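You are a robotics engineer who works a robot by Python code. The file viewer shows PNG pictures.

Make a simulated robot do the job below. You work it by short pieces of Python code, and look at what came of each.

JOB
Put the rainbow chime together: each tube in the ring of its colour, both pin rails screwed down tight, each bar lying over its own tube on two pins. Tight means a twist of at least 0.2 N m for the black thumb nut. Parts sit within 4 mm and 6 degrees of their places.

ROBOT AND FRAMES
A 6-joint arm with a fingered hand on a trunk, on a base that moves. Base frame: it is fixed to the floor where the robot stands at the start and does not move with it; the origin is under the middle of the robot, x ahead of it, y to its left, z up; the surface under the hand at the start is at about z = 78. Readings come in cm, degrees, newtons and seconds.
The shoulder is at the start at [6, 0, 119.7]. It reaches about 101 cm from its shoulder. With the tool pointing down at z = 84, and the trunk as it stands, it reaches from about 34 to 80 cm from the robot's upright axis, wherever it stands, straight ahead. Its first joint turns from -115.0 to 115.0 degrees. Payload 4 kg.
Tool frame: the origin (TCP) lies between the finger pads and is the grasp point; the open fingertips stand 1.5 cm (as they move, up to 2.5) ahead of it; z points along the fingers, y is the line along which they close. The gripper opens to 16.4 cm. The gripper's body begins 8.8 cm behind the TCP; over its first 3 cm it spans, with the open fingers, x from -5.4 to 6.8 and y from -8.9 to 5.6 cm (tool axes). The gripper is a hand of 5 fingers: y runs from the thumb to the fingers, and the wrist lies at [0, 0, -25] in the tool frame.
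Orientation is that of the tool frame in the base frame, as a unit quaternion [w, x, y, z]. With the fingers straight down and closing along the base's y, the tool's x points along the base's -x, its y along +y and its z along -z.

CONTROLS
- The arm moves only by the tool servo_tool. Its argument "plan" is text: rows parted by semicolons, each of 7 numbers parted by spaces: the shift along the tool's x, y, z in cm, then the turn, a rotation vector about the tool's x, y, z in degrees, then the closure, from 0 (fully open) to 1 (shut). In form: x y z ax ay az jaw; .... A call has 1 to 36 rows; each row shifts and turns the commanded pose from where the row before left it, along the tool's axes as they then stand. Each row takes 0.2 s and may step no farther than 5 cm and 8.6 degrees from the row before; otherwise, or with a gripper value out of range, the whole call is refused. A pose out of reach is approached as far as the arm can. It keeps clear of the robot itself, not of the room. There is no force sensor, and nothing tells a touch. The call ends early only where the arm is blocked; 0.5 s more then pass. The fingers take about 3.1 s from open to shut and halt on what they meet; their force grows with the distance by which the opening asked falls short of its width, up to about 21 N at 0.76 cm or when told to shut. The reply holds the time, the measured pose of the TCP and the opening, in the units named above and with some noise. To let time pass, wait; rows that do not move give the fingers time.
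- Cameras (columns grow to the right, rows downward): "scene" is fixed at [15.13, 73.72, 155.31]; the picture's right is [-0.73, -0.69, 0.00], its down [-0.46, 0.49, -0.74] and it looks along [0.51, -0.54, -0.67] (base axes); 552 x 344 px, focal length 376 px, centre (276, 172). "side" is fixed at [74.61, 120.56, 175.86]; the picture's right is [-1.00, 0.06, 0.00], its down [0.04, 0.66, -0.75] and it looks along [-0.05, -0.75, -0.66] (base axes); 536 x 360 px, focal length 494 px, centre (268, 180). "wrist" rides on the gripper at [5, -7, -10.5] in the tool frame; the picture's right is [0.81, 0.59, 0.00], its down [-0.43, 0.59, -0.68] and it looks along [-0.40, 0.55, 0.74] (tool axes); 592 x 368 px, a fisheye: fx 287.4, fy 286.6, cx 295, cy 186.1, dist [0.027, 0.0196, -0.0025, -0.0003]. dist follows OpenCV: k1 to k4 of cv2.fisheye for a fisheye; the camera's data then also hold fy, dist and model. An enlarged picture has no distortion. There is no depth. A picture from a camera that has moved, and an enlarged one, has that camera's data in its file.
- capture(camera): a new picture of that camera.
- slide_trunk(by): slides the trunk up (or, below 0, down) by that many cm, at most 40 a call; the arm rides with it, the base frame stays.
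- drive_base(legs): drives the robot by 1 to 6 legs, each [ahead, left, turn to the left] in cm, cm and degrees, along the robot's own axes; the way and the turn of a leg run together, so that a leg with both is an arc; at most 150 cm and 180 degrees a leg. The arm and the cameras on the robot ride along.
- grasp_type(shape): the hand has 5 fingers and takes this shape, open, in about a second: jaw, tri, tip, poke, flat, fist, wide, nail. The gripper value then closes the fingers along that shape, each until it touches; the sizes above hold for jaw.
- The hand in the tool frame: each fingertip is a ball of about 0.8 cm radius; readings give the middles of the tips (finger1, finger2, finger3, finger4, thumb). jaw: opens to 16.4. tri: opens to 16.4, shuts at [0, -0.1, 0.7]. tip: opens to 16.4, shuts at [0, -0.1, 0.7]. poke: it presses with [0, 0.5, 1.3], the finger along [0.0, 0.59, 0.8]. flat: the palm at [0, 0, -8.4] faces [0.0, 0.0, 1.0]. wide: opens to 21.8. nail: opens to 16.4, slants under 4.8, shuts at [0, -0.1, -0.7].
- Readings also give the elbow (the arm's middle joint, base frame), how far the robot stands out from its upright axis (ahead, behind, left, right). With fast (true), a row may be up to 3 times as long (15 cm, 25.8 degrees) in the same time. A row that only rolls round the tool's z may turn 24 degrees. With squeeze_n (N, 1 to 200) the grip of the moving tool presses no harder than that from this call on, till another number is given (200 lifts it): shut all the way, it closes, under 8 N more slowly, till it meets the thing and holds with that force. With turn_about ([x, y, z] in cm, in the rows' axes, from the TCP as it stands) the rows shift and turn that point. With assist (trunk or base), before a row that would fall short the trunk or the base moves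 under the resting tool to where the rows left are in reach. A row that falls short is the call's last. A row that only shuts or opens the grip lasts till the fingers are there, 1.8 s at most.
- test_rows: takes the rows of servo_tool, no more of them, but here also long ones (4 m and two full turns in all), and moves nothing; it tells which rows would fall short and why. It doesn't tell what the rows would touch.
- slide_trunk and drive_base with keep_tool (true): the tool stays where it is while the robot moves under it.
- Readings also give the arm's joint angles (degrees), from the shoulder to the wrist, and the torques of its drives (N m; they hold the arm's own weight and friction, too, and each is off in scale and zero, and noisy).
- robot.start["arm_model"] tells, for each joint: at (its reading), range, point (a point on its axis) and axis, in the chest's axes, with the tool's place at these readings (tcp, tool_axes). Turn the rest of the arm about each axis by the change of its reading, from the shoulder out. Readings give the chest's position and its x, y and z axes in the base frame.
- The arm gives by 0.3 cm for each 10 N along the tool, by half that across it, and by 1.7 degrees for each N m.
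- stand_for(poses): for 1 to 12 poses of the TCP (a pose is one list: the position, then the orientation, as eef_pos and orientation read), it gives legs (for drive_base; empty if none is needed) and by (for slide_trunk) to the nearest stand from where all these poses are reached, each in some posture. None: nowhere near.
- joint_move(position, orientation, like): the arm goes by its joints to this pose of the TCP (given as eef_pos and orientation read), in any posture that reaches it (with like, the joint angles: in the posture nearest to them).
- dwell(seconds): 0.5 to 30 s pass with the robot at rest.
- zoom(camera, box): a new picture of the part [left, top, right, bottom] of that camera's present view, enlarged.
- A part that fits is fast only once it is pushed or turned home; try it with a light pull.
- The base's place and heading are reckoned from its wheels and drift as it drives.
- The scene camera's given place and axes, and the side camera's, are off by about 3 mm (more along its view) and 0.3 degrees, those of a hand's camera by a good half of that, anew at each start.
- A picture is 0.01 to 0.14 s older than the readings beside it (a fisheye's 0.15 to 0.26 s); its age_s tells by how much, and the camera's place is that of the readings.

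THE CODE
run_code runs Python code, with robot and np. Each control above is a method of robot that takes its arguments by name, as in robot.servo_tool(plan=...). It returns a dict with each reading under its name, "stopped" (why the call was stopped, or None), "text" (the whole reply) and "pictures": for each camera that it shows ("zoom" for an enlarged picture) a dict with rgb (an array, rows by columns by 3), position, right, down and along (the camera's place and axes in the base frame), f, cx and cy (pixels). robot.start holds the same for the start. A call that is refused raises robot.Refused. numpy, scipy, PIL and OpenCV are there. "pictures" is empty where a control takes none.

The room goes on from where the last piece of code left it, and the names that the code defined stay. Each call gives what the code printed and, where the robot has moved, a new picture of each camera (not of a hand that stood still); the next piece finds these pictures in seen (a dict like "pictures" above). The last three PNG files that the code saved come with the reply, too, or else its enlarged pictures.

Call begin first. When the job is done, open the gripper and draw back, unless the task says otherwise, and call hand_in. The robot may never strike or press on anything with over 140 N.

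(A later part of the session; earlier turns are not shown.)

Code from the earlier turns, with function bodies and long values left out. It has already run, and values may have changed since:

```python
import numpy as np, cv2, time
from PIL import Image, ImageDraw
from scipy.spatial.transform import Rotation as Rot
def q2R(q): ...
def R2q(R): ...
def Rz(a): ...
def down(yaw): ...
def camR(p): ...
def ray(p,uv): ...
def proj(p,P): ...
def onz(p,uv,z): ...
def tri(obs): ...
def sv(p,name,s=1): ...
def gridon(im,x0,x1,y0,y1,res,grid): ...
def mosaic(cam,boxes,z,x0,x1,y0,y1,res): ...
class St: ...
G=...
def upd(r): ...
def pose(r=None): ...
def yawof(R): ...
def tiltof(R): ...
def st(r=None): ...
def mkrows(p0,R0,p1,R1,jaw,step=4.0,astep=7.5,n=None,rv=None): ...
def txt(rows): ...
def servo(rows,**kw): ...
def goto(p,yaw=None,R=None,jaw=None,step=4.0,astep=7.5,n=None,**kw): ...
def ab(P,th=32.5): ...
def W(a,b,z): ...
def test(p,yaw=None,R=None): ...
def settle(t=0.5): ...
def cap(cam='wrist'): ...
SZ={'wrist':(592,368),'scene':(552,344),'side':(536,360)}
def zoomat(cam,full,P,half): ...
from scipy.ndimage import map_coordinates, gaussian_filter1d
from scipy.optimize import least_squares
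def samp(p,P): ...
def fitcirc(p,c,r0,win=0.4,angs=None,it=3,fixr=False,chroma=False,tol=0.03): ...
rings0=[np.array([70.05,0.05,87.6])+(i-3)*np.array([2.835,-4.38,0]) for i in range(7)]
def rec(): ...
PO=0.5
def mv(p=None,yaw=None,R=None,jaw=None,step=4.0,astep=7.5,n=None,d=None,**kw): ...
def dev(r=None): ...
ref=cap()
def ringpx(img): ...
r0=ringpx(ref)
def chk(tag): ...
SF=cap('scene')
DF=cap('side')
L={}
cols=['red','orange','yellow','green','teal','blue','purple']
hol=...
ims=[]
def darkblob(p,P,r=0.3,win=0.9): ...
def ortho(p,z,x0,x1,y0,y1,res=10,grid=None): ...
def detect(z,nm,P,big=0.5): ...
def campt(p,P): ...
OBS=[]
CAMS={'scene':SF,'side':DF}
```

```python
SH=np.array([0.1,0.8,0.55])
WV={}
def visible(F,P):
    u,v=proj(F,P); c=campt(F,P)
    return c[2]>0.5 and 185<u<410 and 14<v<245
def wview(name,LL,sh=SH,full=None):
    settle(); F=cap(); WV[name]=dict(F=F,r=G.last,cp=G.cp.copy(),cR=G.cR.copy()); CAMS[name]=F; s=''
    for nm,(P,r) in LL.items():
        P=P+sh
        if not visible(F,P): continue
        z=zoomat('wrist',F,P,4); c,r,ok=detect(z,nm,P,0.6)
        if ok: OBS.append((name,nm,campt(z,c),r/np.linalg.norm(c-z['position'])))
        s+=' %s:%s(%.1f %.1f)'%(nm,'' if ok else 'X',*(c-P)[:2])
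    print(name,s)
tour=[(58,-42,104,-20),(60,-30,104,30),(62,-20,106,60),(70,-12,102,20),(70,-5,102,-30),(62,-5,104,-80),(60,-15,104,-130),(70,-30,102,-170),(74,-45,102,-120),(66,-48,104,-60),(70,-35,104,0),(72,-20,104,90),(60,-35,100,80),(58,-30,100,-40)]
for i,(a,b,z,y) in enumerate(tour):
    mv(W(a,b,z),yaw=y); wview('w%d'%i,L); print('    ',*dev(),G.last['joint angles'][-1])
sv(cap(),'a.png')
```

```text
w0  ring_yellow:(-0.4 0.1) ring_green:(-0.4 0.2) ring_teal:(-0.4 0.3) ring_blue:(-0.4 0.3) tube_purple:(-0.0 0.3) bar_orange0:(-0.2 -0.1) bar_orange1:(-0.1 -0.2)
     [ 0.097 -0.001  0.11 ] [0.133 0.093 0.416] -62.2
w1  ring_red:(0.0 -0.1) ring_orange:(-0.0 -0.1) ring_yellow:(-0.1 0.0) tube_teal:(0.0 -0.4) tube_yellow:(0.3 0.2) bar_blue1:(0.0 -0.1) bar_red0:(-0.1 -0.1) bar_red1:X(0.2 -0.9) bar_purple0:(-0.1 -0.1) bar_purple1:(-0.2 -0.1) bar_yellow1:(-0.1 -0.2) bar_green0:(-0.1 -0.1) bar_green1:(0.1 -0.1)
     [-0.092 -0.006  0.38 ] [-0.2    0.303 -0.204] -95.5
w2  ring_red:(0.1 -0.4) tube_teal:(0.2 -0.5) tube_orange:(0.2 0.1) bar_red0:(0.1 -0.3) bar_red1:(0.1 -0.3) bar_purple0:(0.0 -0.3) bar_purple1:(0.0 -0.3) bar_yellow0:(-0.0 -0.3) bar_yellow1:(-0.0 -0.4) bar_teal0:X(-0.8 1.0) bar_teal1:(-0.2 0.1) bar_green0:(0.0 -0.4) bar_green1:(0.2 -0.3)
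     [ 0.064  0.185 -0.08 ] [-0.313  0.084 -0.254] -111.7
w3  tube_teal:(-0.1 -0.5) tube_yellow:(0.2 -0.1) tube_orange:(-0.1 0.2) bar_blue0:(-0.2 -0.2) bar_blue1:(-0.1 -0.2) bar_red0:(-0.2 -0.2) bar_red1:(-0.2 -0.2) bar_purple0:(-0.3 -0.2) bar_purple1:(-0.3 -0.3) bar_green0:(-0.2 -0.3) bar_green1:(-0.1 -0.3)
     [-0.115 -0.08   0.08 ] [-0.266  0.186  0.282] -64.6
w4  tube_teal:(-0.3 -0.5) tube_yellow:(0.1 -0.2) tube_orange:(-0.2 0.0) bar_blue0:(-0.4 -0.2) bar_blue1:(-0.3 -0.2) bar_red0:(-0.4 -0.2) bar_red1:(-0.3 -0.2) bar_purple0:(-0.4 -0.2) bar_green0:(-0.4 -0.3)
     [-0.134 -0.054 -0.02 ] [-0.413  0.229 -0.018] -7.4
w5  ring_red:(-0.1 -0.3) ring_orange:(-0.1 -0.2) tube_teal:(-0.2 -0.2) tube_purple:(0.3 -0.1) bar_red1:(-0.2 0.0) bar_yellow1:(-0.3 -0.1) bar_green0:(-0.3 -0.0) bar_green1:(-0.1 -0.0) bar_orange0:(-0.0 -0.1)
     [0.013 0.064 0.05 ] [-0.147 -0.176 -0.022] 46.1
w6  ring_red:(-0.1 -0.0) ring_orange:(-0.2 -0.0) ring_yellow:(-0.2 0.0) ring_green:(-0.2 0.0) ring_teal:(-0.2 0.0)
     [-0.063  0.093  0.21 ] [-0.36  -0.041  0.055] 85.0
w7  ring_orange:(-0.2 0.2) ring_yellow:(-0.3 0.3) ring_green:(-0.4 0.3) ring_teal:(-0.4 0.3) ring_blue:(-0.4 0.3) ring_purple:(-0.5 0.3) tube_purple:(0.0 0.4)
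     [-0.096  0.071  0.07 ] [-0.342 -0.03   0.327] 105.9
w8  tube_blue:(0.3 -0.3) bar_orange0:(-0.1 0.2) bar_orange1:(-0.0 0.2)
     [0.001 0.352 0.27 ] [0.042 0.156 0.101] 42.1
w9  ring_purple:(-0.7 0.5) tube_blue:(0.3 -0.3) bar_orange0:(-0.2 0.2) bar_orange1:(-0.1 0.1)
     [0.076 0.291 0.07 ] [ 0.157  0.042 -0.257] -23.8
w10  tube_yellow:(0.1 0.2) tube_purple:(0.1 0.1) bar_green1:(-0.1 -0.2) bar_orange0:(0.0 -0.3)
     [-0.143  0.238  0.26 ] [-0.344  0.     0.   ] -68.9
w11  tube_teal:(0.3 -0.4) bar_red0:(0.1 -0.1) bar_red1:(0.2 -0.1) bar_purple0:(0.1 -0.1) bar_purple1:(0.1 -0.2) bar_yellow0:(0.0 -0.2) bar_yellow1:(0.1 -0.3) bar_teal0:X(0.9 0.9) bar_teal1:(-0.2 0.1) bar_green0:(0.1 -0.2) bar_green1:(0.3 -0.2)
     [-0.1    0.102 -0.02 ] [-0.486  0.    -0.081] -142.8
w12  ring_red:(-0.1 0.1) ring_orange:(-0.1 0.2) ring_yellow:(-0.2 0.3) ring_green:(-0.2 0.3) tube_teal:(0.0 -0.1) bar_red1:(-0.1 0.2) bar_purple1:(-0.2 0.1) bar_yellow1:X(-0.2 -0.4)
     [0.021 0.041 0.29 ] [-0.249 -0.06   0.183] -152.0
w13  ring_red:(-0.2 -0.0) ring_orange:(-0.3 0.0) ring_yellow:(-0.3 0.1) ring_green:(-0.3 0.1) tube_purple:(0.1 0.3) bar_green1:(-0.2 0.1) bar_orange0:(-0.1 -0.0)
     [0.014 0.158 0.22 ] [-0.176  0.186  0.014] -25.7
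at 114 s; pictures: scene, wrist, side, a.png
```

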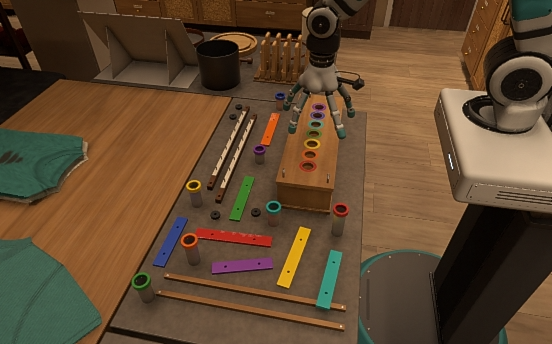

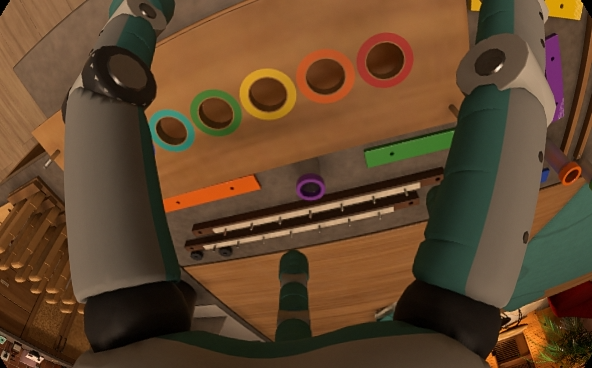

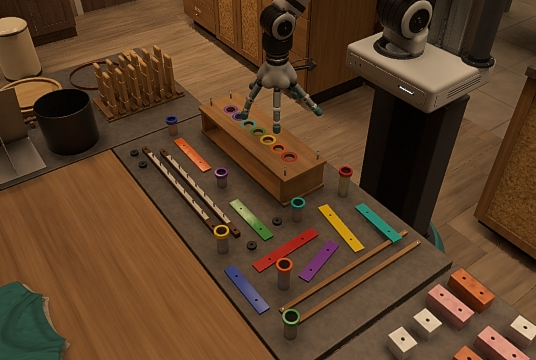

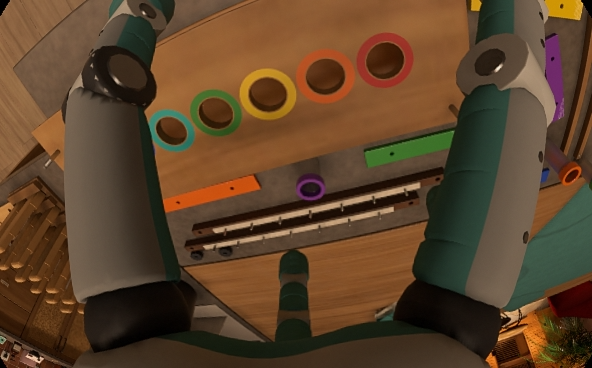

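```python
names=list(L); cn=list(CAMS)
def unpack(x):
    X={n:x[3*i:3*i+3] for i,n in enumerate(names)}; o=3*len(names)
    C={c:x[o+6*i:o+6*i+6] for i,c in enumerate(cn)}; o+=6*len(cn)
    return X,C,x[o:o+6],x[o+6:]
CR={c:camR(CAMS[c]) for c in cn}
def campose(c,d): # correction d in camera axes
    return CAMS[c]['position']+CR[c]@d[:3], CR[c]@Rot.from_rotvec(np.radians(d[3:])).as_matrix()
def res(x,split=False):
    X,C,m,zz=unpack(x); PP={c:campose(c,C[c]) for c in cn}; r=[]
    for c,nm,d,_ in OBS:
        p,R=PP[c]; v=R.T@(X[nm]-p); D=np.linalg.norm(v); r+=list((v/D-d)*D/(0.015 if not nm.startswith('bar') else 0.025))
    r2=[]
    for c in cn:
        if c.startswith('w'): r2+=list((C[c]-m)/np.array([.1,.1,.1,.15,.15,.15]))
        else: r2+=list(C[c]/np.array([3,3,3,2,2,2]))
    r2+=list(m/np.array([.2,.2,.3,.2,.2,.2]))
    for n in names:
        if n.startswith('ring'): r2.append((X[n][2]-zz[0])/0.003)
        if n.startswith('bar') and 'teal' not in n: r2.append((X[n][2]-zz[1])/0.01)
        r2+=list((X[n]-L[n][0]-SH)/5)
    if split: return np.array(r).reshape(-1,3),np.array(r2)
    return np.r_[r,r2]
x0=np.r_[np.concatenate([L[n][0]+SH for n in names]),np.zeros(6*len(cn)+6),88.2,78.5]
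t=time.time(); sol=least_squares(res,x0,loss='soft_l1',f_scale=2,max_nfev=60); print(time.time()-t,sol.cost)
X,C,m,zz=unpack(sol.x); r,r2=res(sol.x,True)
print('mount',m,'z',zz,'rms',np.sqrt((r**2).sum(1).mean()))
for (c,nm,_,_),e in zip(OBS,r):
    if np.linalg.norm(e)>3: print('out',c,nm,e)
for n in names:
    rr=[a*np.linalg.norm(X[n]-campose(c,C[c])[0]) for c,nm,_,a in OBS if nm==n]
    print(n,X[n],ab(X[n]),len(rr),'r %.3f'%np.median(rr))
for c in cn: print(c,C[c]-(m if c[0]=='w' else 0))
```

```text
10.143834352493286 21.126886390322024
mount [ 0.096  0.09   0.259 -0.115 -0.054 -0.063] z [88.479 78.766] rms 0.4396622269127084
ring_red [61.811 12.603 88.479] [ 58.903 -22.581] 8 r 2.371
ring_orange [64.555  8.409 88.479] [ 58.963 -27.593] 8 r 2.377
ring_yellow [67.29   4.215 88.48 ] [ 59.017 -32.6  ] 8 r 2.397
ring_green [70.026  0.017 88.48 ] [ 59.069 -37.611] 7 r 2.369
ring_teal [72.768 -4.174 88.479] [ 59.13  -42.619] 5 r 2.375
ring_blue [75.5   -8.377 88.479] [ 59.175 -47.631] 4 r 2.365
ring_purple [ 78.246 -12.574  88.479] [ 59.236 -52.647] 4 r 2.370
tube_red [46.502 18.133 87.357] [48.963 -9.693] 2 r 1.901
tube_teal [60.686 27.221 84.678] [65.808 -9.649] 9 r 1.895
tube_yellow [80.866 37.124 85.684] [ 88.149 -12.14 ] 6 r 1.899
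tube_orange [66.263 49.196 86.48 ] [82.319  5.888] 5 r 1.899
tube_green [65.878 62.238 85.325] [89.001 17.094] 2 r 1.874
tube_purple [81.338 12.13  83.468] [ 75.117 -33.472] 6 r 1.897
tube_blue [ 97.86  -14.775  84.083] [ 74.596 -65.041] 3 r 1.900
bar_blue0 [73.011 53.249 78.764] [90.187  5.681] 4 r 0.298
bar_blue1 [77.55  46.035 78.767] [90.14  -2.842] 5 r 0.299
bar_red0 [69.116 41.261 78.765] [80.461 -2.337] 7 r 0.298
bar_red1 [60.124 34.897 78.765] [69.459 -2.872] 8 r 0.298
bar_purple0 [59.222 45.239 78.767] [74.254  6.334] 7 r 0.298
bar_purple1 [54.048 39.115 78.766] [66.6    3.949] 7 r 0.298
bar_yellow0 [47.462 35.91  78.766] [59.323  4.785] 4 r 0.297
bar_yellow1 [51.492 26.74  78.764] [57.795 -5.114] 6 r 0.298
bar_teal0 [37.289 34.701 79.853] [50.094  9.231] 2 r 0.288
bar_teal1 [41.2   26.594 79.07 ] [49.037  0.292] 4 r 0.297
bar_green0 [70.872 30.772 78.764] [ 76.306 -12.127] 8 r 0.302
bar_green1 [76.001 22.748 78.768] [ 76.321 -21.65 ] 9 r 0.307
bar_orange0 [88.229  1.735 78.766] [ 75.344 -45.942] 8 r 0.296
bar_orange1 [93.871 -7.142 78.766] [ 75.333 -56.461] 5 r 0.298
scene [-0.022  0.018 -0.38   0.2   -0.248 -0.145]
side [ 0.32  -0.104 -0.707 -0.008 -0.094 -0.052]
w0 [ 0.052  0.055 -0.    -0.016 -0.08   0.017]
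w1 [ 0.034 -0.036 -0.045  0.019  0.035  0.025]
w2 [-0.001  0.061  0.014 -0.03   0.038 -0.092]
w3 [-0.06   0.002 -0.008  0.009  0.005 -0.054]
w4 [-0.015  0.055 -0.016 -0.041 -0.02   0.057]
w5 [ 0.002 -0.055  0.019 -0.002 -0.033  0.001]
w6 [ 0.029 -0.015 -0.003  0.014  0.051 -0.009]
w7 [ 0.021  0.041 -0.057 -0.064  0.039 -0.015]
w8 [-0.03  -0.002 -0.007  0.004 -0.058  0.021]
w9 [-0.025 -0.023  0.061  0.054 -0.045 -0.102]
w10 [ 0.067 -0.05   0.046 -0.029  0.06   0.026]
w11 [ 0.016  0.064  0.08  -0.025  0.019  0.006]
w12 [-0.009 -0.087 -0.058  0.064 -0.02   0.042]
w13 [-0.057  0.011  0.004 -0.017 -0.023  0.033]
at 114 s; pictures: none, as the robot has not moved
```

```python
MC=m.copy(); FC={c:C[c].copy() for c in ('scene','side')}; LM={n:X[n].copy() for n in names}
G.Tp=np.zeros(3); G.TR=np.eye(3)   # world = TR@reported+Tp
def fix(p,cam):
    q=dict(p); R=camR(p); d=MC if cam=='wrist' else FC[cam]
    pos=p['position']+R@d[:3]; R=R@Rot.from_rotvec(np.radians(d[3:])).as_matrix()
    if cam=='wrist': pos=G.TR@pos+G.Tp; R=G.TR@R
    q['position']=pos; q['right'],q['down'],q['along']=R.T; q['cam']=cam; return q
def cap(cam='wrist'): return fix(robot.capture(camera=cam)['pictures'][cam],cam)
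def zoomat(cam,full,P,half):
    uv=proj(full,P); d=np.linalg.norm(np.array(P)-full['position']); h=max(full['f']*half/d,6)
    w,hh=SZ[cam]; hx=h if cam=='wrist' else h*w/hh
    box=[uv[0]-hx,uv[1]-h,uv[0]+hx,uv[1]+h]
    box=[max(0,box[0]),max(0,box[1]),min(w,box[2]),min(hh,box[3])]
    z=fix(robot.zoom(camera=cam,box=[float(round(b,1)) for b in box])['pictures']['zoom'],cam)
    if cam=='wrist':
        for k in ('position','right','down','along'): z[k]=full[k]
    return z
SF=cap('scene'); DF=cap('side')
def grip(j,**kw): return servo([[0,0,0,0,0,0,j]],**kw)
mv(W(58,-30,104),yaw=33)
TT={}
for j in [0.2,0.4,0.5,0.6,0.65,0.7,0.75,0.8,0.9]:
    r=grip(j); r=settle(); print(j,r['gripper_width'],r['fingertips']); TT[j]=(cap(),r)
sv(np.vstack([TT[j][0]['rgb'] for j in (0.6,0.75)]),'a.png',1.5)
P=pose()[0]
sv(np.hstack([zoomat('scene',SF,P+[0,0,4],11)['rgb'],zoomat('side',DF,P+[0,0,4],11)['rgb'][:344]]),'b.png')
```

```text
0.2 12.81 [[11.18, -3.62, -1.11], [4.28, 5.88, 0.68], [-4.3, 5.96, 0.67], [-11.36, -3.54, -1.21], [-0.01, -7.31, 0.68]]
0.4 9.88 [[10.89, -3.51, -0.75], [3.26, 4.55, 0.68], [-3.29, 4.64, 0.58], [-10.91, -3.48, -0.76], [0.04, -5.8, 0.67]]
0.5 8.14 [[10.89, -3.51, -0.75], [2.92, 3.91, 0.67], [-2.87, 3.93, 0.73], [-10.91, -3.48, -0.76], [-0.04, -4.87, 0.72]]
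0.6 6.44 [[11.3, -3.74, -1.07], [2.35, 3.31, 0.75], [-2.4, 3.4, 0.71], [-11.03, -3.64, -0.77], [0.01, -4.07, 0.67]]
0.65 5.73 [[11.27, -3.77, -1.11], [2.12, 3.04, 0.68], [-2.15, 2.89, 0.7], [-11.06, -3.48, -0.78], [-0.04, -3.7, 0.78]]
0.7 4.98 [[11.37, -3.68, -1.22], [1.93, 2.55, 0.73], [-1.9, 2.68, 0.64], [-10.96, -3.52, -0.71], [0.01, -3.31, 0.71]]
0.75 4.1 [[11.34, -3.77, -1.15], [1.67, 2.3, 0.59], [-1.72, 2.33, 0.68], [-11.35, -3.7, -1.04], [0.06, -2.84, 0.63]]
0.8 3.26 [[11.02, -3.52, -0.8], [1.41, 1.9, 0.64], [-1.41, 1.88, 0.6], [-11.14, -3.68, -1.0], [0.1, -2.39, 0.72]]
0.9 1.52 [[11.11, -3.53, -0.9], [0.91, 1.37, 0.66], [-0.87, 1.3, 0.66], [-11.13, -3.62, -0.92], [-0.09, -1.65, 0.7]]
at 132 s; pictures: scene, wrist, side, a.png, b.png
```

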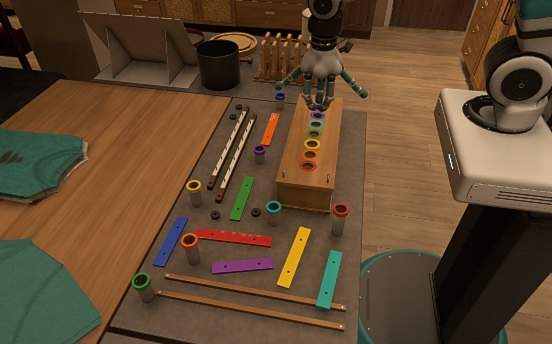

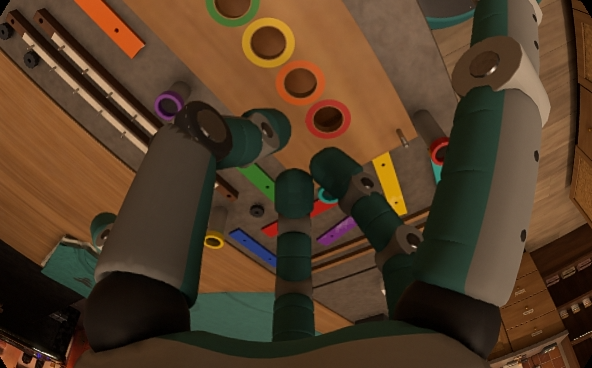

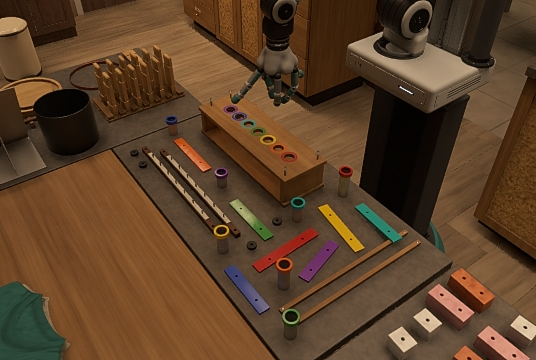

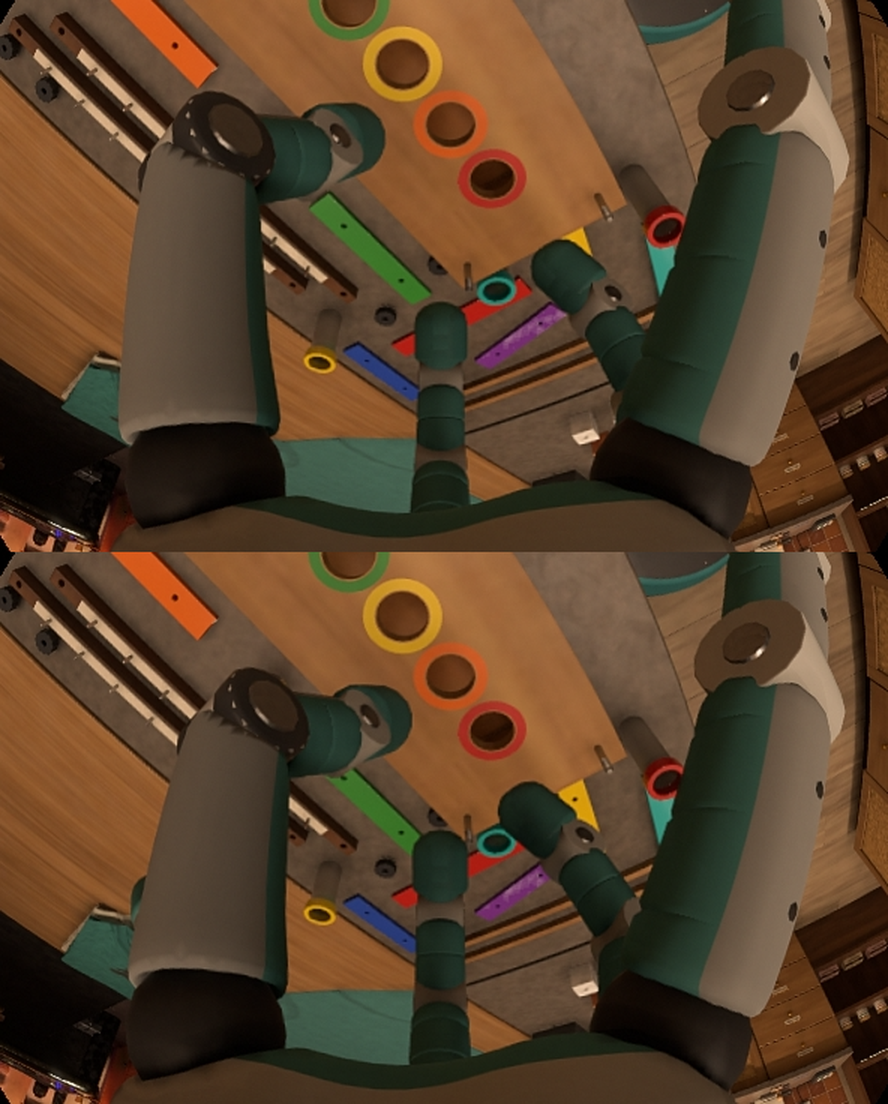

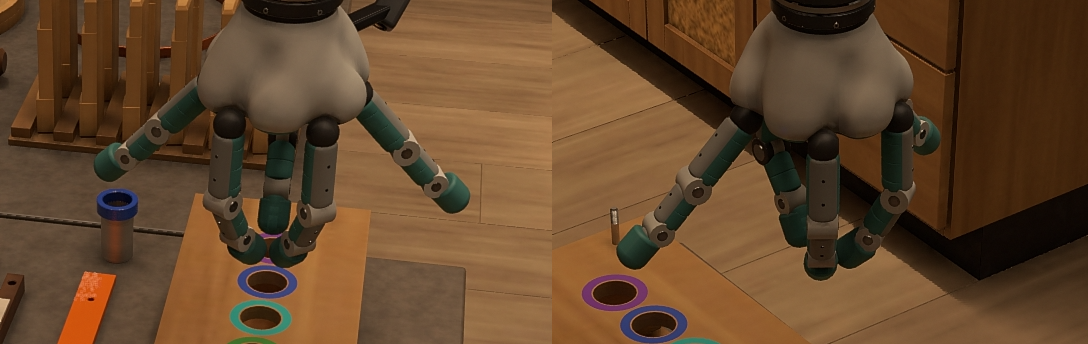

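```python
def tcp(r=None):
    p,R=pose(r); return G.TR@p+G.Tp, G.TR@R
def overlay(p,items,s=2):
    im=Image.fromarray(p['rgb']).resize((p['rgb'].shape[1]*s,p['rgb'].shape[0]*s),Image.BICUBIC); d=ImageDraw.Draw(im)
    for it in items:
        kind,P,r=it[:3]; col=it[3] if len(it)>3 else (255,0,255); P=np.array(P,float)
        A=np.linspace(0,2*np.pi,49)
        if kind=='ball':
            v=P-p['position'];v/=np.linalg.norm(v);e1=np.cross(v,[0,0,1.]);e1/=np.linalg.norm(e1);e2=np.cross(v,e1)
            Q=P+r*(np.cos(A)[:,None]*e1+np.sin(A)[:,None]*e2)
        elif kind=='circ': Q=P+r*np.c_[np.cos(A),np.sin(A),0*A]
        else: Q=np.linspace(P,np.array(r,float),20)
        d.line([tuple(u) for u in proj(p,Q)*s],fill=col)
    return np.array(im)
def tips(r=None):
    r=r or G.last; p,R=tcp(r); return p+np.array(r['fingertips'])@R.T
grip(0.7); settle(); T=tips(); P=tcp()[0]; Wf=cap()
it=[('ball',t,0.8) for t in T]
sv(overlay(zoomat('scene',SF,P,6),it),'a.png'); sv(overlay(zoomat('side',DF,P,6),it),'b.png'); sv(overlay(zoomat('wrist',Wf,P,5),it),'c.png')
```

```text
at 134 s; pictures: scene, wrist, side, a.png, b.png, c.png
```

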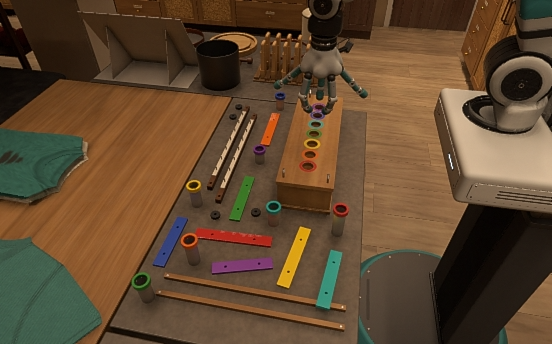

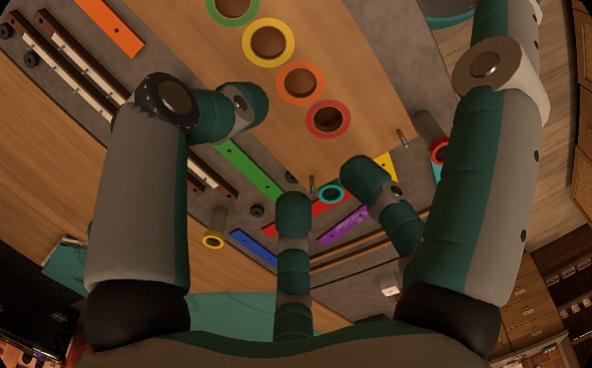

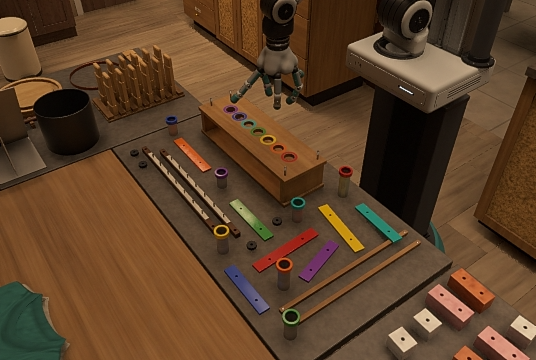

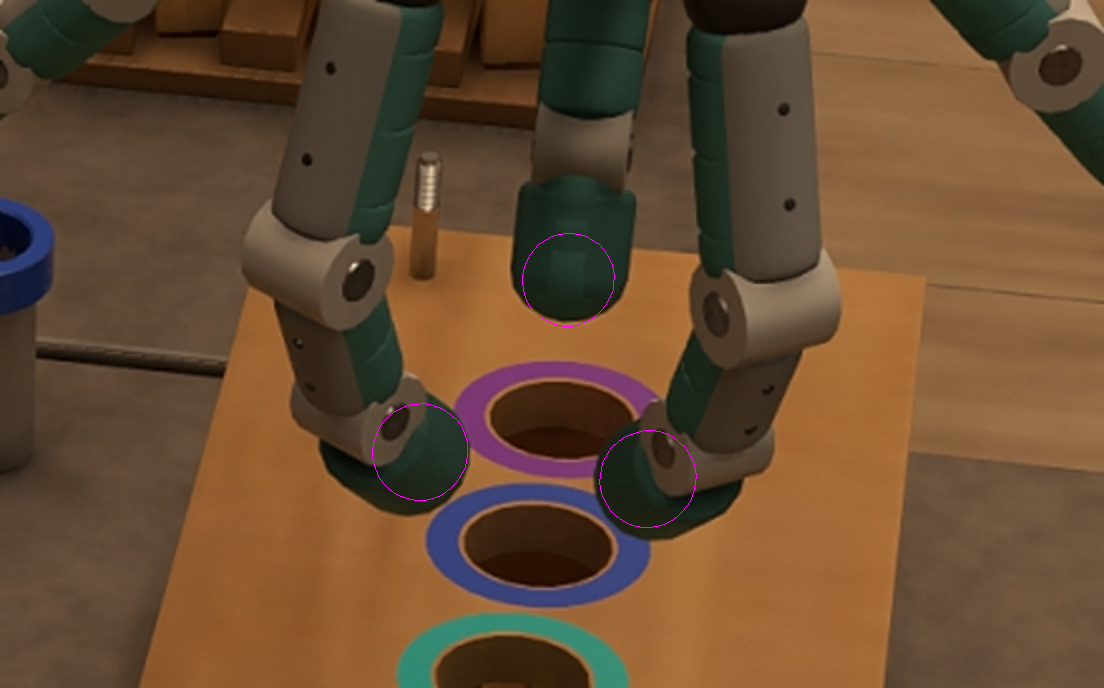

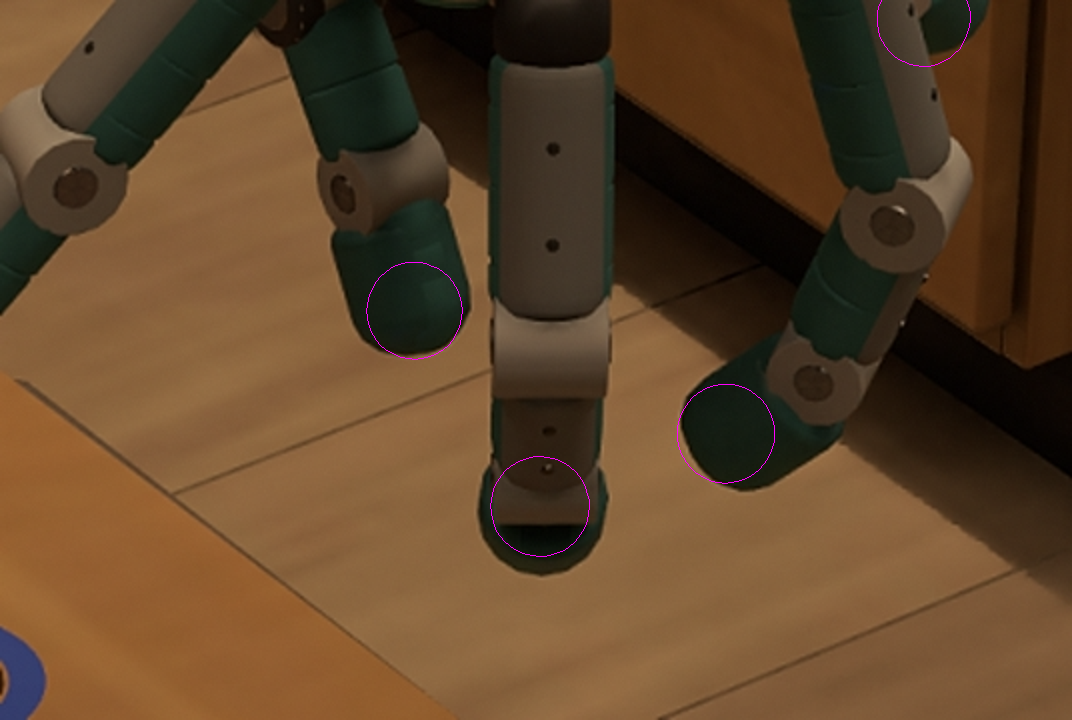

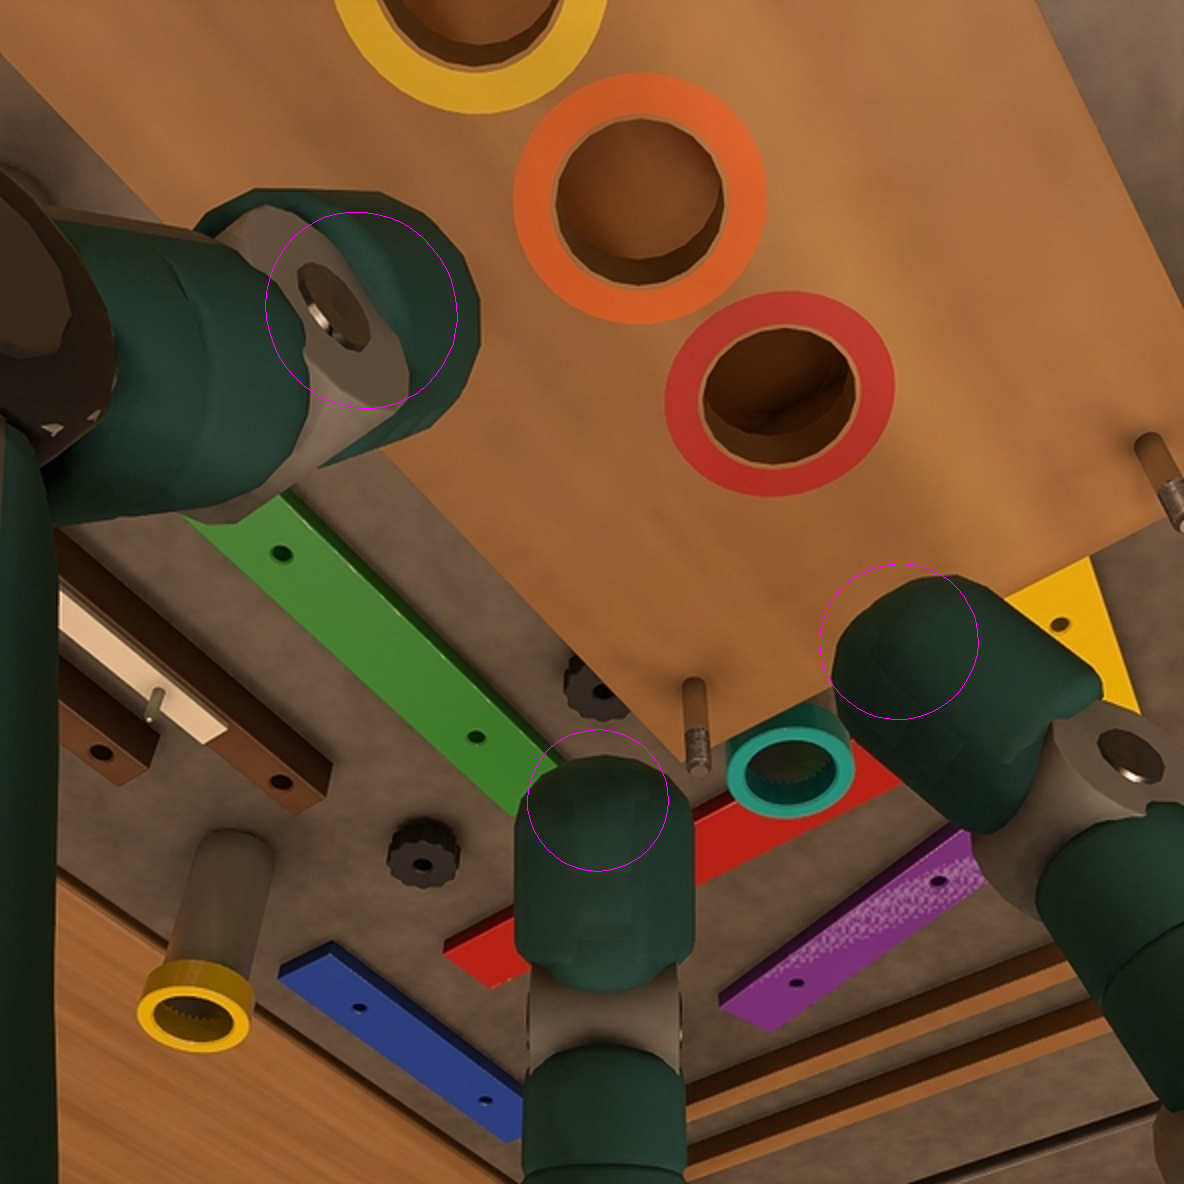

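```python
ZD=88.48; ZT=77.97
q=dict(SF); q.update(f=861.3,cx=266.8,cy=211.0)
for uv in [(284,222),(385,235),(345,40),(395,44),(272,232),(399,247),(322,32),(421,39)]:
    P=onz(q,np.array(uv)+.5,ZD); print(P,ab(P))
def mvw(p,yaw=None,**kw):
    # target in world -> commanded
    p=G.TR.T@(np.array(p,float)-G.Tp)-G.off
    if yaw is not None: yaw=yaw-np.degrees(np.arctan2(G.TR[1,0],G.TR[0,0]))
    return mv(p,yaw=yaw,**kw)
G.off=np.array([-0.03,0.1,0.14])
def resync(n=1):
    pass
P=LM['tube_red']
grip(0.55)
mvw(P+[0,0,14],yaw=-57); mvw(P+[0,0,6],yaw=-147.5); settle(); st(); print(dev())
Wf=cap(); z=zoomat('wrist',Wf,P,5); print(detect(z,'tube',P),P)
sv(overlay(z,[('circ',P,1.9)],1),'a.png')
```

```text
[63.598 20.34  88.48 ] [ 64.567 -17.016]
[53.907 14.055 88.48 ] [ 53.016 -17.11 ]
[ 84.173 -15.138  88.48 ] [ 62.858 -57.993]
[ 78.099 -19.374  88.48 ] [ 55.458 -58.302]
[63.447 22.497 88.48 ] [ 65.598 -15.116]
[51.592 14.509 88.48 ] [ 51.308 -15.484]
[ 88.167 -14.516  88.48 ] [ 66.559 -59.615]
[ 76.162 -23.182  88.48 ] [ 51.779 -60.474]
t 142.2 pos [46.36 18.15 93.27] yaw -147.59 tilt 0.11 w 7.19 J [-23.8, 14.2, 0.0, 139.4, 0.5, 26.3, 114.3] T [-0.19, -12.41, -0.18, -4.96, -0.04, 0.08, 0.04] 
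(array([-0.172,  0.117,  0.053]), array([-0.032,  0.11 , -0.09 ]))
(array([46.586, 18.17 , 87.357]), np.float64(1.8742497425005984), np.True_) [46.502 18.133 87.357]
at 142 s; pictures: scene, wrist, side, a.png
```

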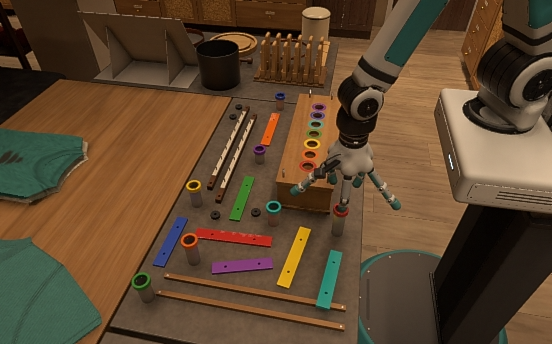

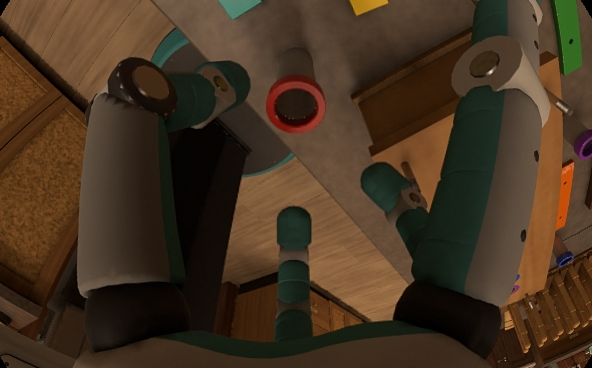

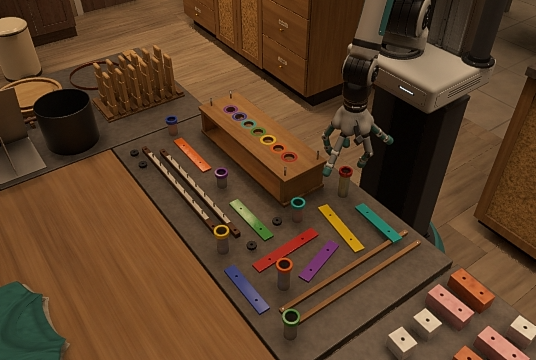

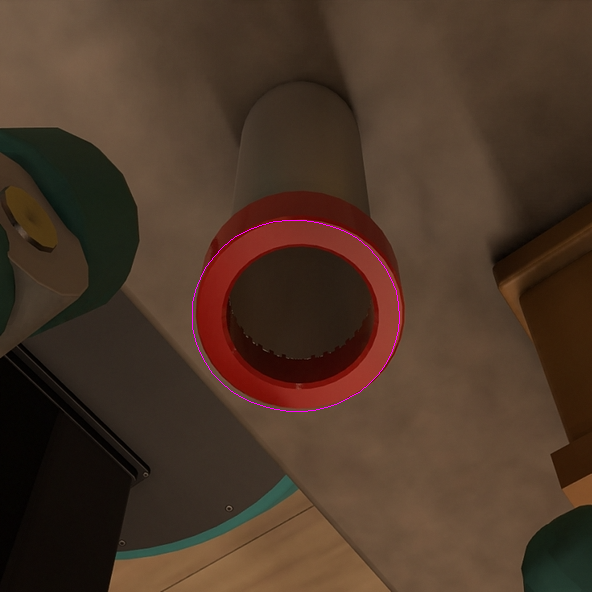

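```python
def views3(P,half=6,name='a.png',wr=True,items=None):
    global SF,DF
    ims=[]
    for cam,F in (('scene',SF),('side',DF)):
        z=zoomat(cam,F,P,half); ims.append(overlay(z,items or [],1)[:344,:536])
    im=np.vstack(ims)
    if wr:
        Wf=cap(); z=zoomat('wrist',Wf,P,half*0.8); w=cv2.resize(overlay(z,items or [],1),(688,688),interpolation=cv2.INTER_CUBIC)
        im=np.hstack([im,w])
    sv(im,name)
grip(0.66)
mvw(P+[0.05,0.02,0.0],step=1.5); settle(); st(); print(dev())
views3(P,6,'a.png')
r=grip(1.0,squeeze_n=10); settle(1.0); st(); print(G.last['fingertips'])
views3(P,6,'b.png')
```

```text
t 145.2 pos [46.45 17.99 87.21] yaw -147.59 tilt 0.11 w 5.52 J [-23.6, 25.1, 0.0, 138.2, 0.8, 16.7, 113.8] T [-0.43, -14.3, -0.18, -3.79, -0.07, 0.07, 0.08] 
(array([-0.132, -0.063, -0.007]), array([-0.032,  0.11 , -0.09 ]))
t 147.9 pos [46.45 17.99 87.2 ] yaw -147.59 tilt 0.11 w 3.09 J [-23.6, 25.1, 0.0, 138.2, 0.8, 16.6, 113.8] T [-0.53, -14.05, -0.11, -3.88, -0.03, 0.07, 0.08] 
[[9.94, -3.22, -0.01], [1.45, 2.14, 0.51], [-1.5, 1.98, 0.72], [-9.96, -3.21, 0.1], [0.13, -2.25, 0.69]]
at 148 s; pictures: scene, wrist, side, a.png, b.png
```

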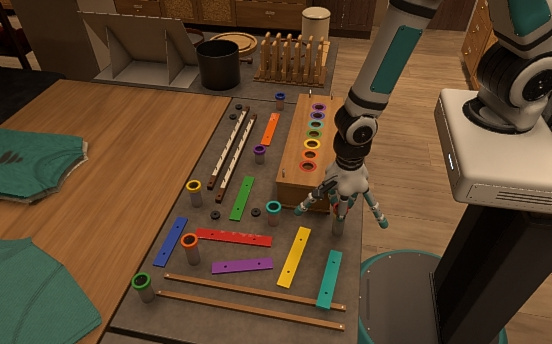

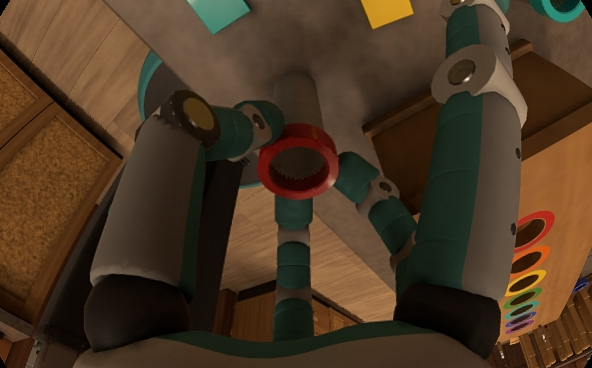

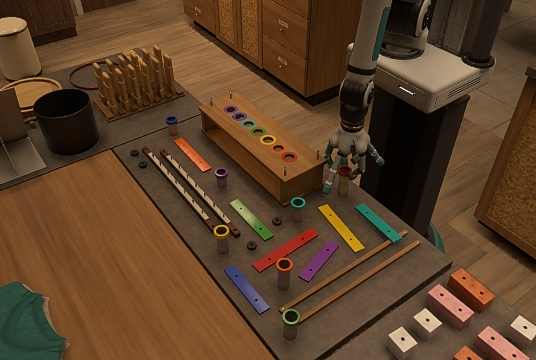

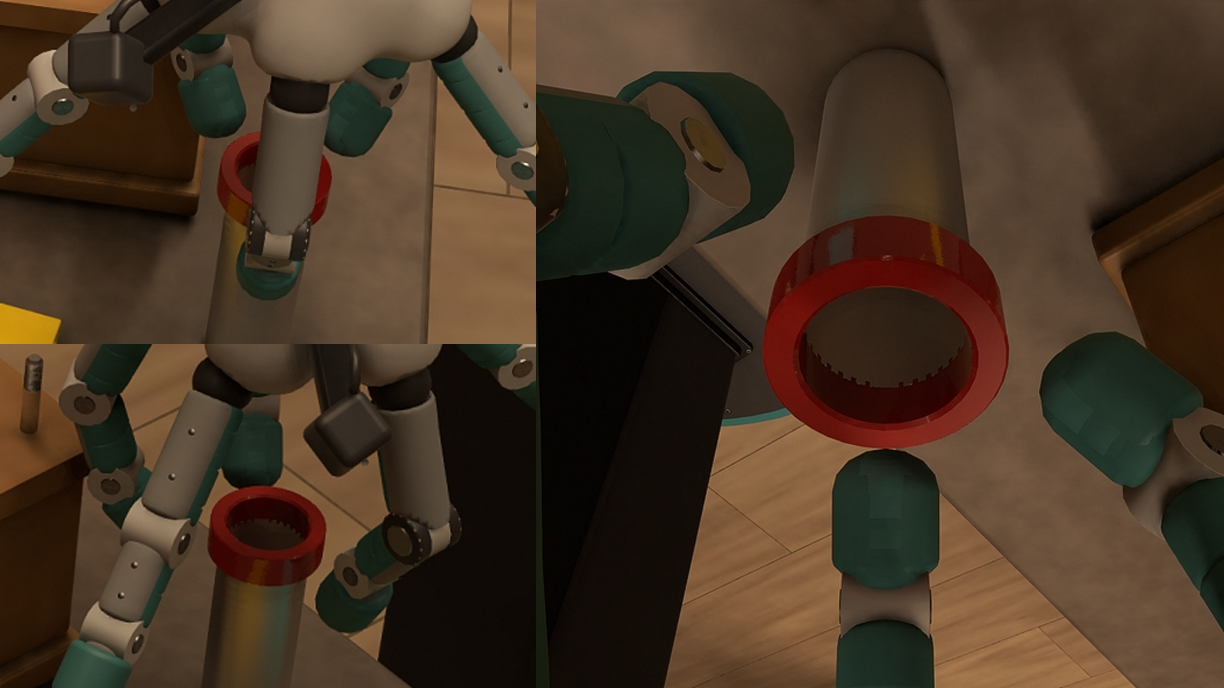

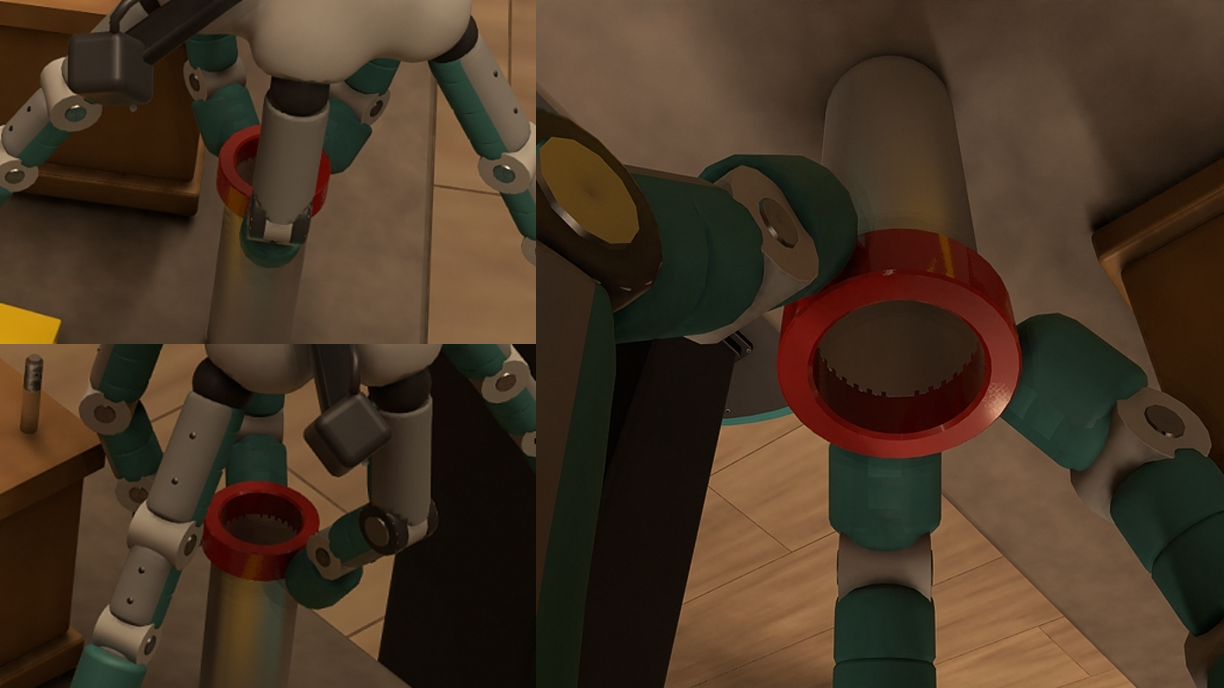

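```python
lib6=r'''
def fit_edges(model,x0,cams,sig,wins=(0.4,0.25,0.15,0.08),gmin=2.0,verbose=False):
    x0=np.array(x0,float); x=x0.copy(); sig=np.array(sig,float)
    for w in wins:
        data=[]
        for ci,p in enumerate(cams):
            P,T,ok=model(x,p)
            uv=proj(p,P); t=proj(p,P+0.01*T)-uv; t/=np.linalg.norm(t,axis=1,keepdims=True)+1e-12; n=np.c_[-t[:,1],t[:,0]]
            dist=np.linalg.norm(P-p['position'],axis=1).mean(); v=P.mean(0)-p['position']
            e=np.cross(v,[0,0,1.]); e/=np.linalg.norm(e); pxcm=np.linalg.norm(proj(p,P.mean(0)+0.1*e)-proj(p,P.mean(0)))/0.1
            wp=max(w*pxcm,2.5); s=np.arange(-np.ceil(wp),np.ceil(wp)+.01,0.5)
            im=p['rgb'].astype(np.float32); I=0
            for o in (-1.5,0,1.5):
                Q=uv[:,None,:]+s[None,:,None]*n[:,None,:]+o*t[:,None,:]-PO
                I=I+np.stack([map_coordinates(im[...,c],[Q[...,1],Q[...,0]],order=1,mode='nearest') for c in range(3)],-1)/3
            ok=ok&(uv[:,0]>wp)&(uv[:,1]>wp)&(uv[:,0]<im.shape[1]-wp)&(uv[:,1]<im.shape[0]-wp)
            g=2*np.linalg.norm(gaussian_filter1d(I,2.0,axis=1,order=1,mode='nearest'),axis=2)
            gw=g*np.exp(-0.5*(s/(1.0*wp))**2)
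            pk=(g[:,1:-1]>=g[:,:-2])&(g[:,1:-1]>=g[:,2:])
            j=(gw[:,1:-1]*pk).argmax(1)+1; i=np.arange(len(P))
            den=g[i,j-1]-2*g[i,j]+g[i,j+1]; off=np.clip(0.5*(g[i,j-1]-g[i,j+1])/np.where(abs(den)<1e-9,-1,den),-1,1)
            ok=ok&pk[i,j-1]&(g[i,j]>gmin)
            data.append((p,ok,uv+(s[j]+0.5*off)[:,None]*n,n,pxcm))
        sc=max(w/5,0.02)
        def f(xx,split=False):
            rr=[(((proj(p,model(xx,p)[0])-E)*n).sum(1)/pxcm/sc)[ok] for p,ok,E,n,pxcm in data]
            if split: return rr
            r=np.concatenate(rr); r=np.sign(r)*np.sqrt(np.log1p(r*r))
            return np.r_[r,(xx-x0)/sig]
        x=least_squares(f,x,x_scale=np.minimum(sig,1.0),max_nfev=25).x
    q=[(int((abs(r)<2).sum()),len(model(x,p)[0])) for r,p in zip(f(x,True),cams)]
    return x,q
def drawm(model,x,p,s=1,col=(255,0,255),base=None):
    im=Image.fromarray(p['rgb'] if base is None else base)
    if base is None and s!=1: im=im.resize((int(im.width*s),int(im.height*s)),Image.BICUBIC)
    d=ImageDraw.Draw(im); P,T,ok=model(x,p)
    for u in proj(p,P[ok])*s-0.5: d.ellipse([u[0]-0.7,u[1]-0.7,u[0]+0.7,u[1]+0.7],fill=col)
    return np.array(im)
def frame(ax):
    ax=ax/np.linalg.norm(ax); e1=np.cross([0,1.,0],ax); e1/=np.linalg.norm(e1); return e1,np.cross(ax,e1),ax
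def m_circ(c,ax,r,p,part='all',n=40):
    e1,e2,ax=frame(ax); A=np.arange(n)*2*np.pi/n
    D=np.cos(A)[:,None]*e1+np.sin(A)[:,None]*e2; P=c+r*D; T=np.cross(ax,D)
    f=((p['position']-P)*D).sum(1)
    ok=np.ones(n,bool) if part=='all' else (f>0 if part=='near' else f<0)
    return P,T,ok
def m_line(a,b,n=12,ok=True):
    P=a+(b-a)*((np.arange(n)+.5)/n)[:,None]; return P,np.tile((b-a)/np.linalg.norm(b-a),(n,1)),np.full(n,bool(ok))
def m_sil(a,b,r,p,n=12):
    ax=(b-a)/np.linalg.norm(b-a); v=p['position']-a; v=v-ax*(v@ax); d=np.linalg.norm(v); v/=d; e=np.cross(ax,v)
    cs=min(r/d,0.99); sn=np.sqrt(1-cs*cs)
    return cat([m_line(a+r*(cs*v+s*sn*e),b+r*(cs*v+s*sn*e),n) for s in (1,-1)])
def cat(L): return tuple(np.concatenate([l[k] for l in L]) for k in range(3))
def tiltax(tx,ty): 
    v=np.array([np.tan(np.radians(tx)),np.tan(np.radians(ty)),1]); return v/np.linalg.norm(v)
def panel(ims):
    if len(ims)==3: return np.hstack([np.vstack([ims[0][:344,:536],ims[1][:344,:536]]),cv2.resize(ims[2],(688,688),interpolation=cv2.INTER_CUBIC)])
    H=max(i.shape[0] for i in ims); return np.hstack([np.pad(i,((0,H-i.shape[0]),(0,0),(0,0))) for i in ims])
def zooms(P,half=6,wh=None):
    Wf=cap(); return [zoomat('scene',SF,P,half),zoomat('side',DF,P,half),zoomat('wrist',Wf,P,wh or half)]
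'''
open('lib6.py','w').write(lib6); exec(lib6)
TL={'red':9.4,'orange':8.5,'yellow':7.7,'green':7.3,'teal':6.7,'blue':6.1,'purple':5.5}
mv(d=(0,0,3),step=1); mv(d=(0,0,12),step=3)
R_=LM['ring_red']
mvw(R_+[0,0,13.5],yaw=-57); mvw(R_+[0,0,11],step=2); settle(); st(); print(G.last['fingertips'])
def tubem(x,p):
    c=x[:3]; ax=tiltax(x[3],x[4]); Ln,rb,hc,ri=x[5:9]
    return cat([m_circ(c,ax,1.9,p),m_circ(c,ax,ri,p),m_circ(c-hc*ax,ax,1.9,p,'near'),m_sil(c,c-hc*ax,1.9,p,4),m_sil(c-(hc+1.2)*ax,c-Ln*ax,rb,p,25),m_circ(c-Ln*ax,ax,rb,p,'near')])
p,R=tcp(); Z=zooms(p-[0,0,5],7.5,5.5)
x,q=fit_edges(tubem,[*p,0,0,9.4,1.5,1.2,1.38],Z,[.5,.5,.5,4,4,.3,.1,.2,.05]); print(x,q,x[:3]-p)
sv(panel([drawm(tubem,x,z) for z in Z]),'a.png')
```

```text
t 154.4 pos [61.71 12.61 99.42] yaw -56.72 tilt 0.23 w 3.11 J [-1.2, 13.5, 0.0, 126.7, -0.1, 40.0, 1.4] T [-0.37, -13.97, -0.03, -6.87, -0.03, 0.15, 0.08] 
[[9.94, -3.22, -0.01], [1.48, 2.06, 0.56], [-1.5, 1.98, 0.72], [-9.96, -3.21, 0.1], [0.06, -2.18, 0.74]]
[61.959 12.969 99.722  1.22  -0.791  9.176  1.498  1.091  1.354] [(131, 218), (127, 218), (147, 218)] [0.249 0.359 0.302]
at 154 s; pictures: scene, wrist, side, a.png
```

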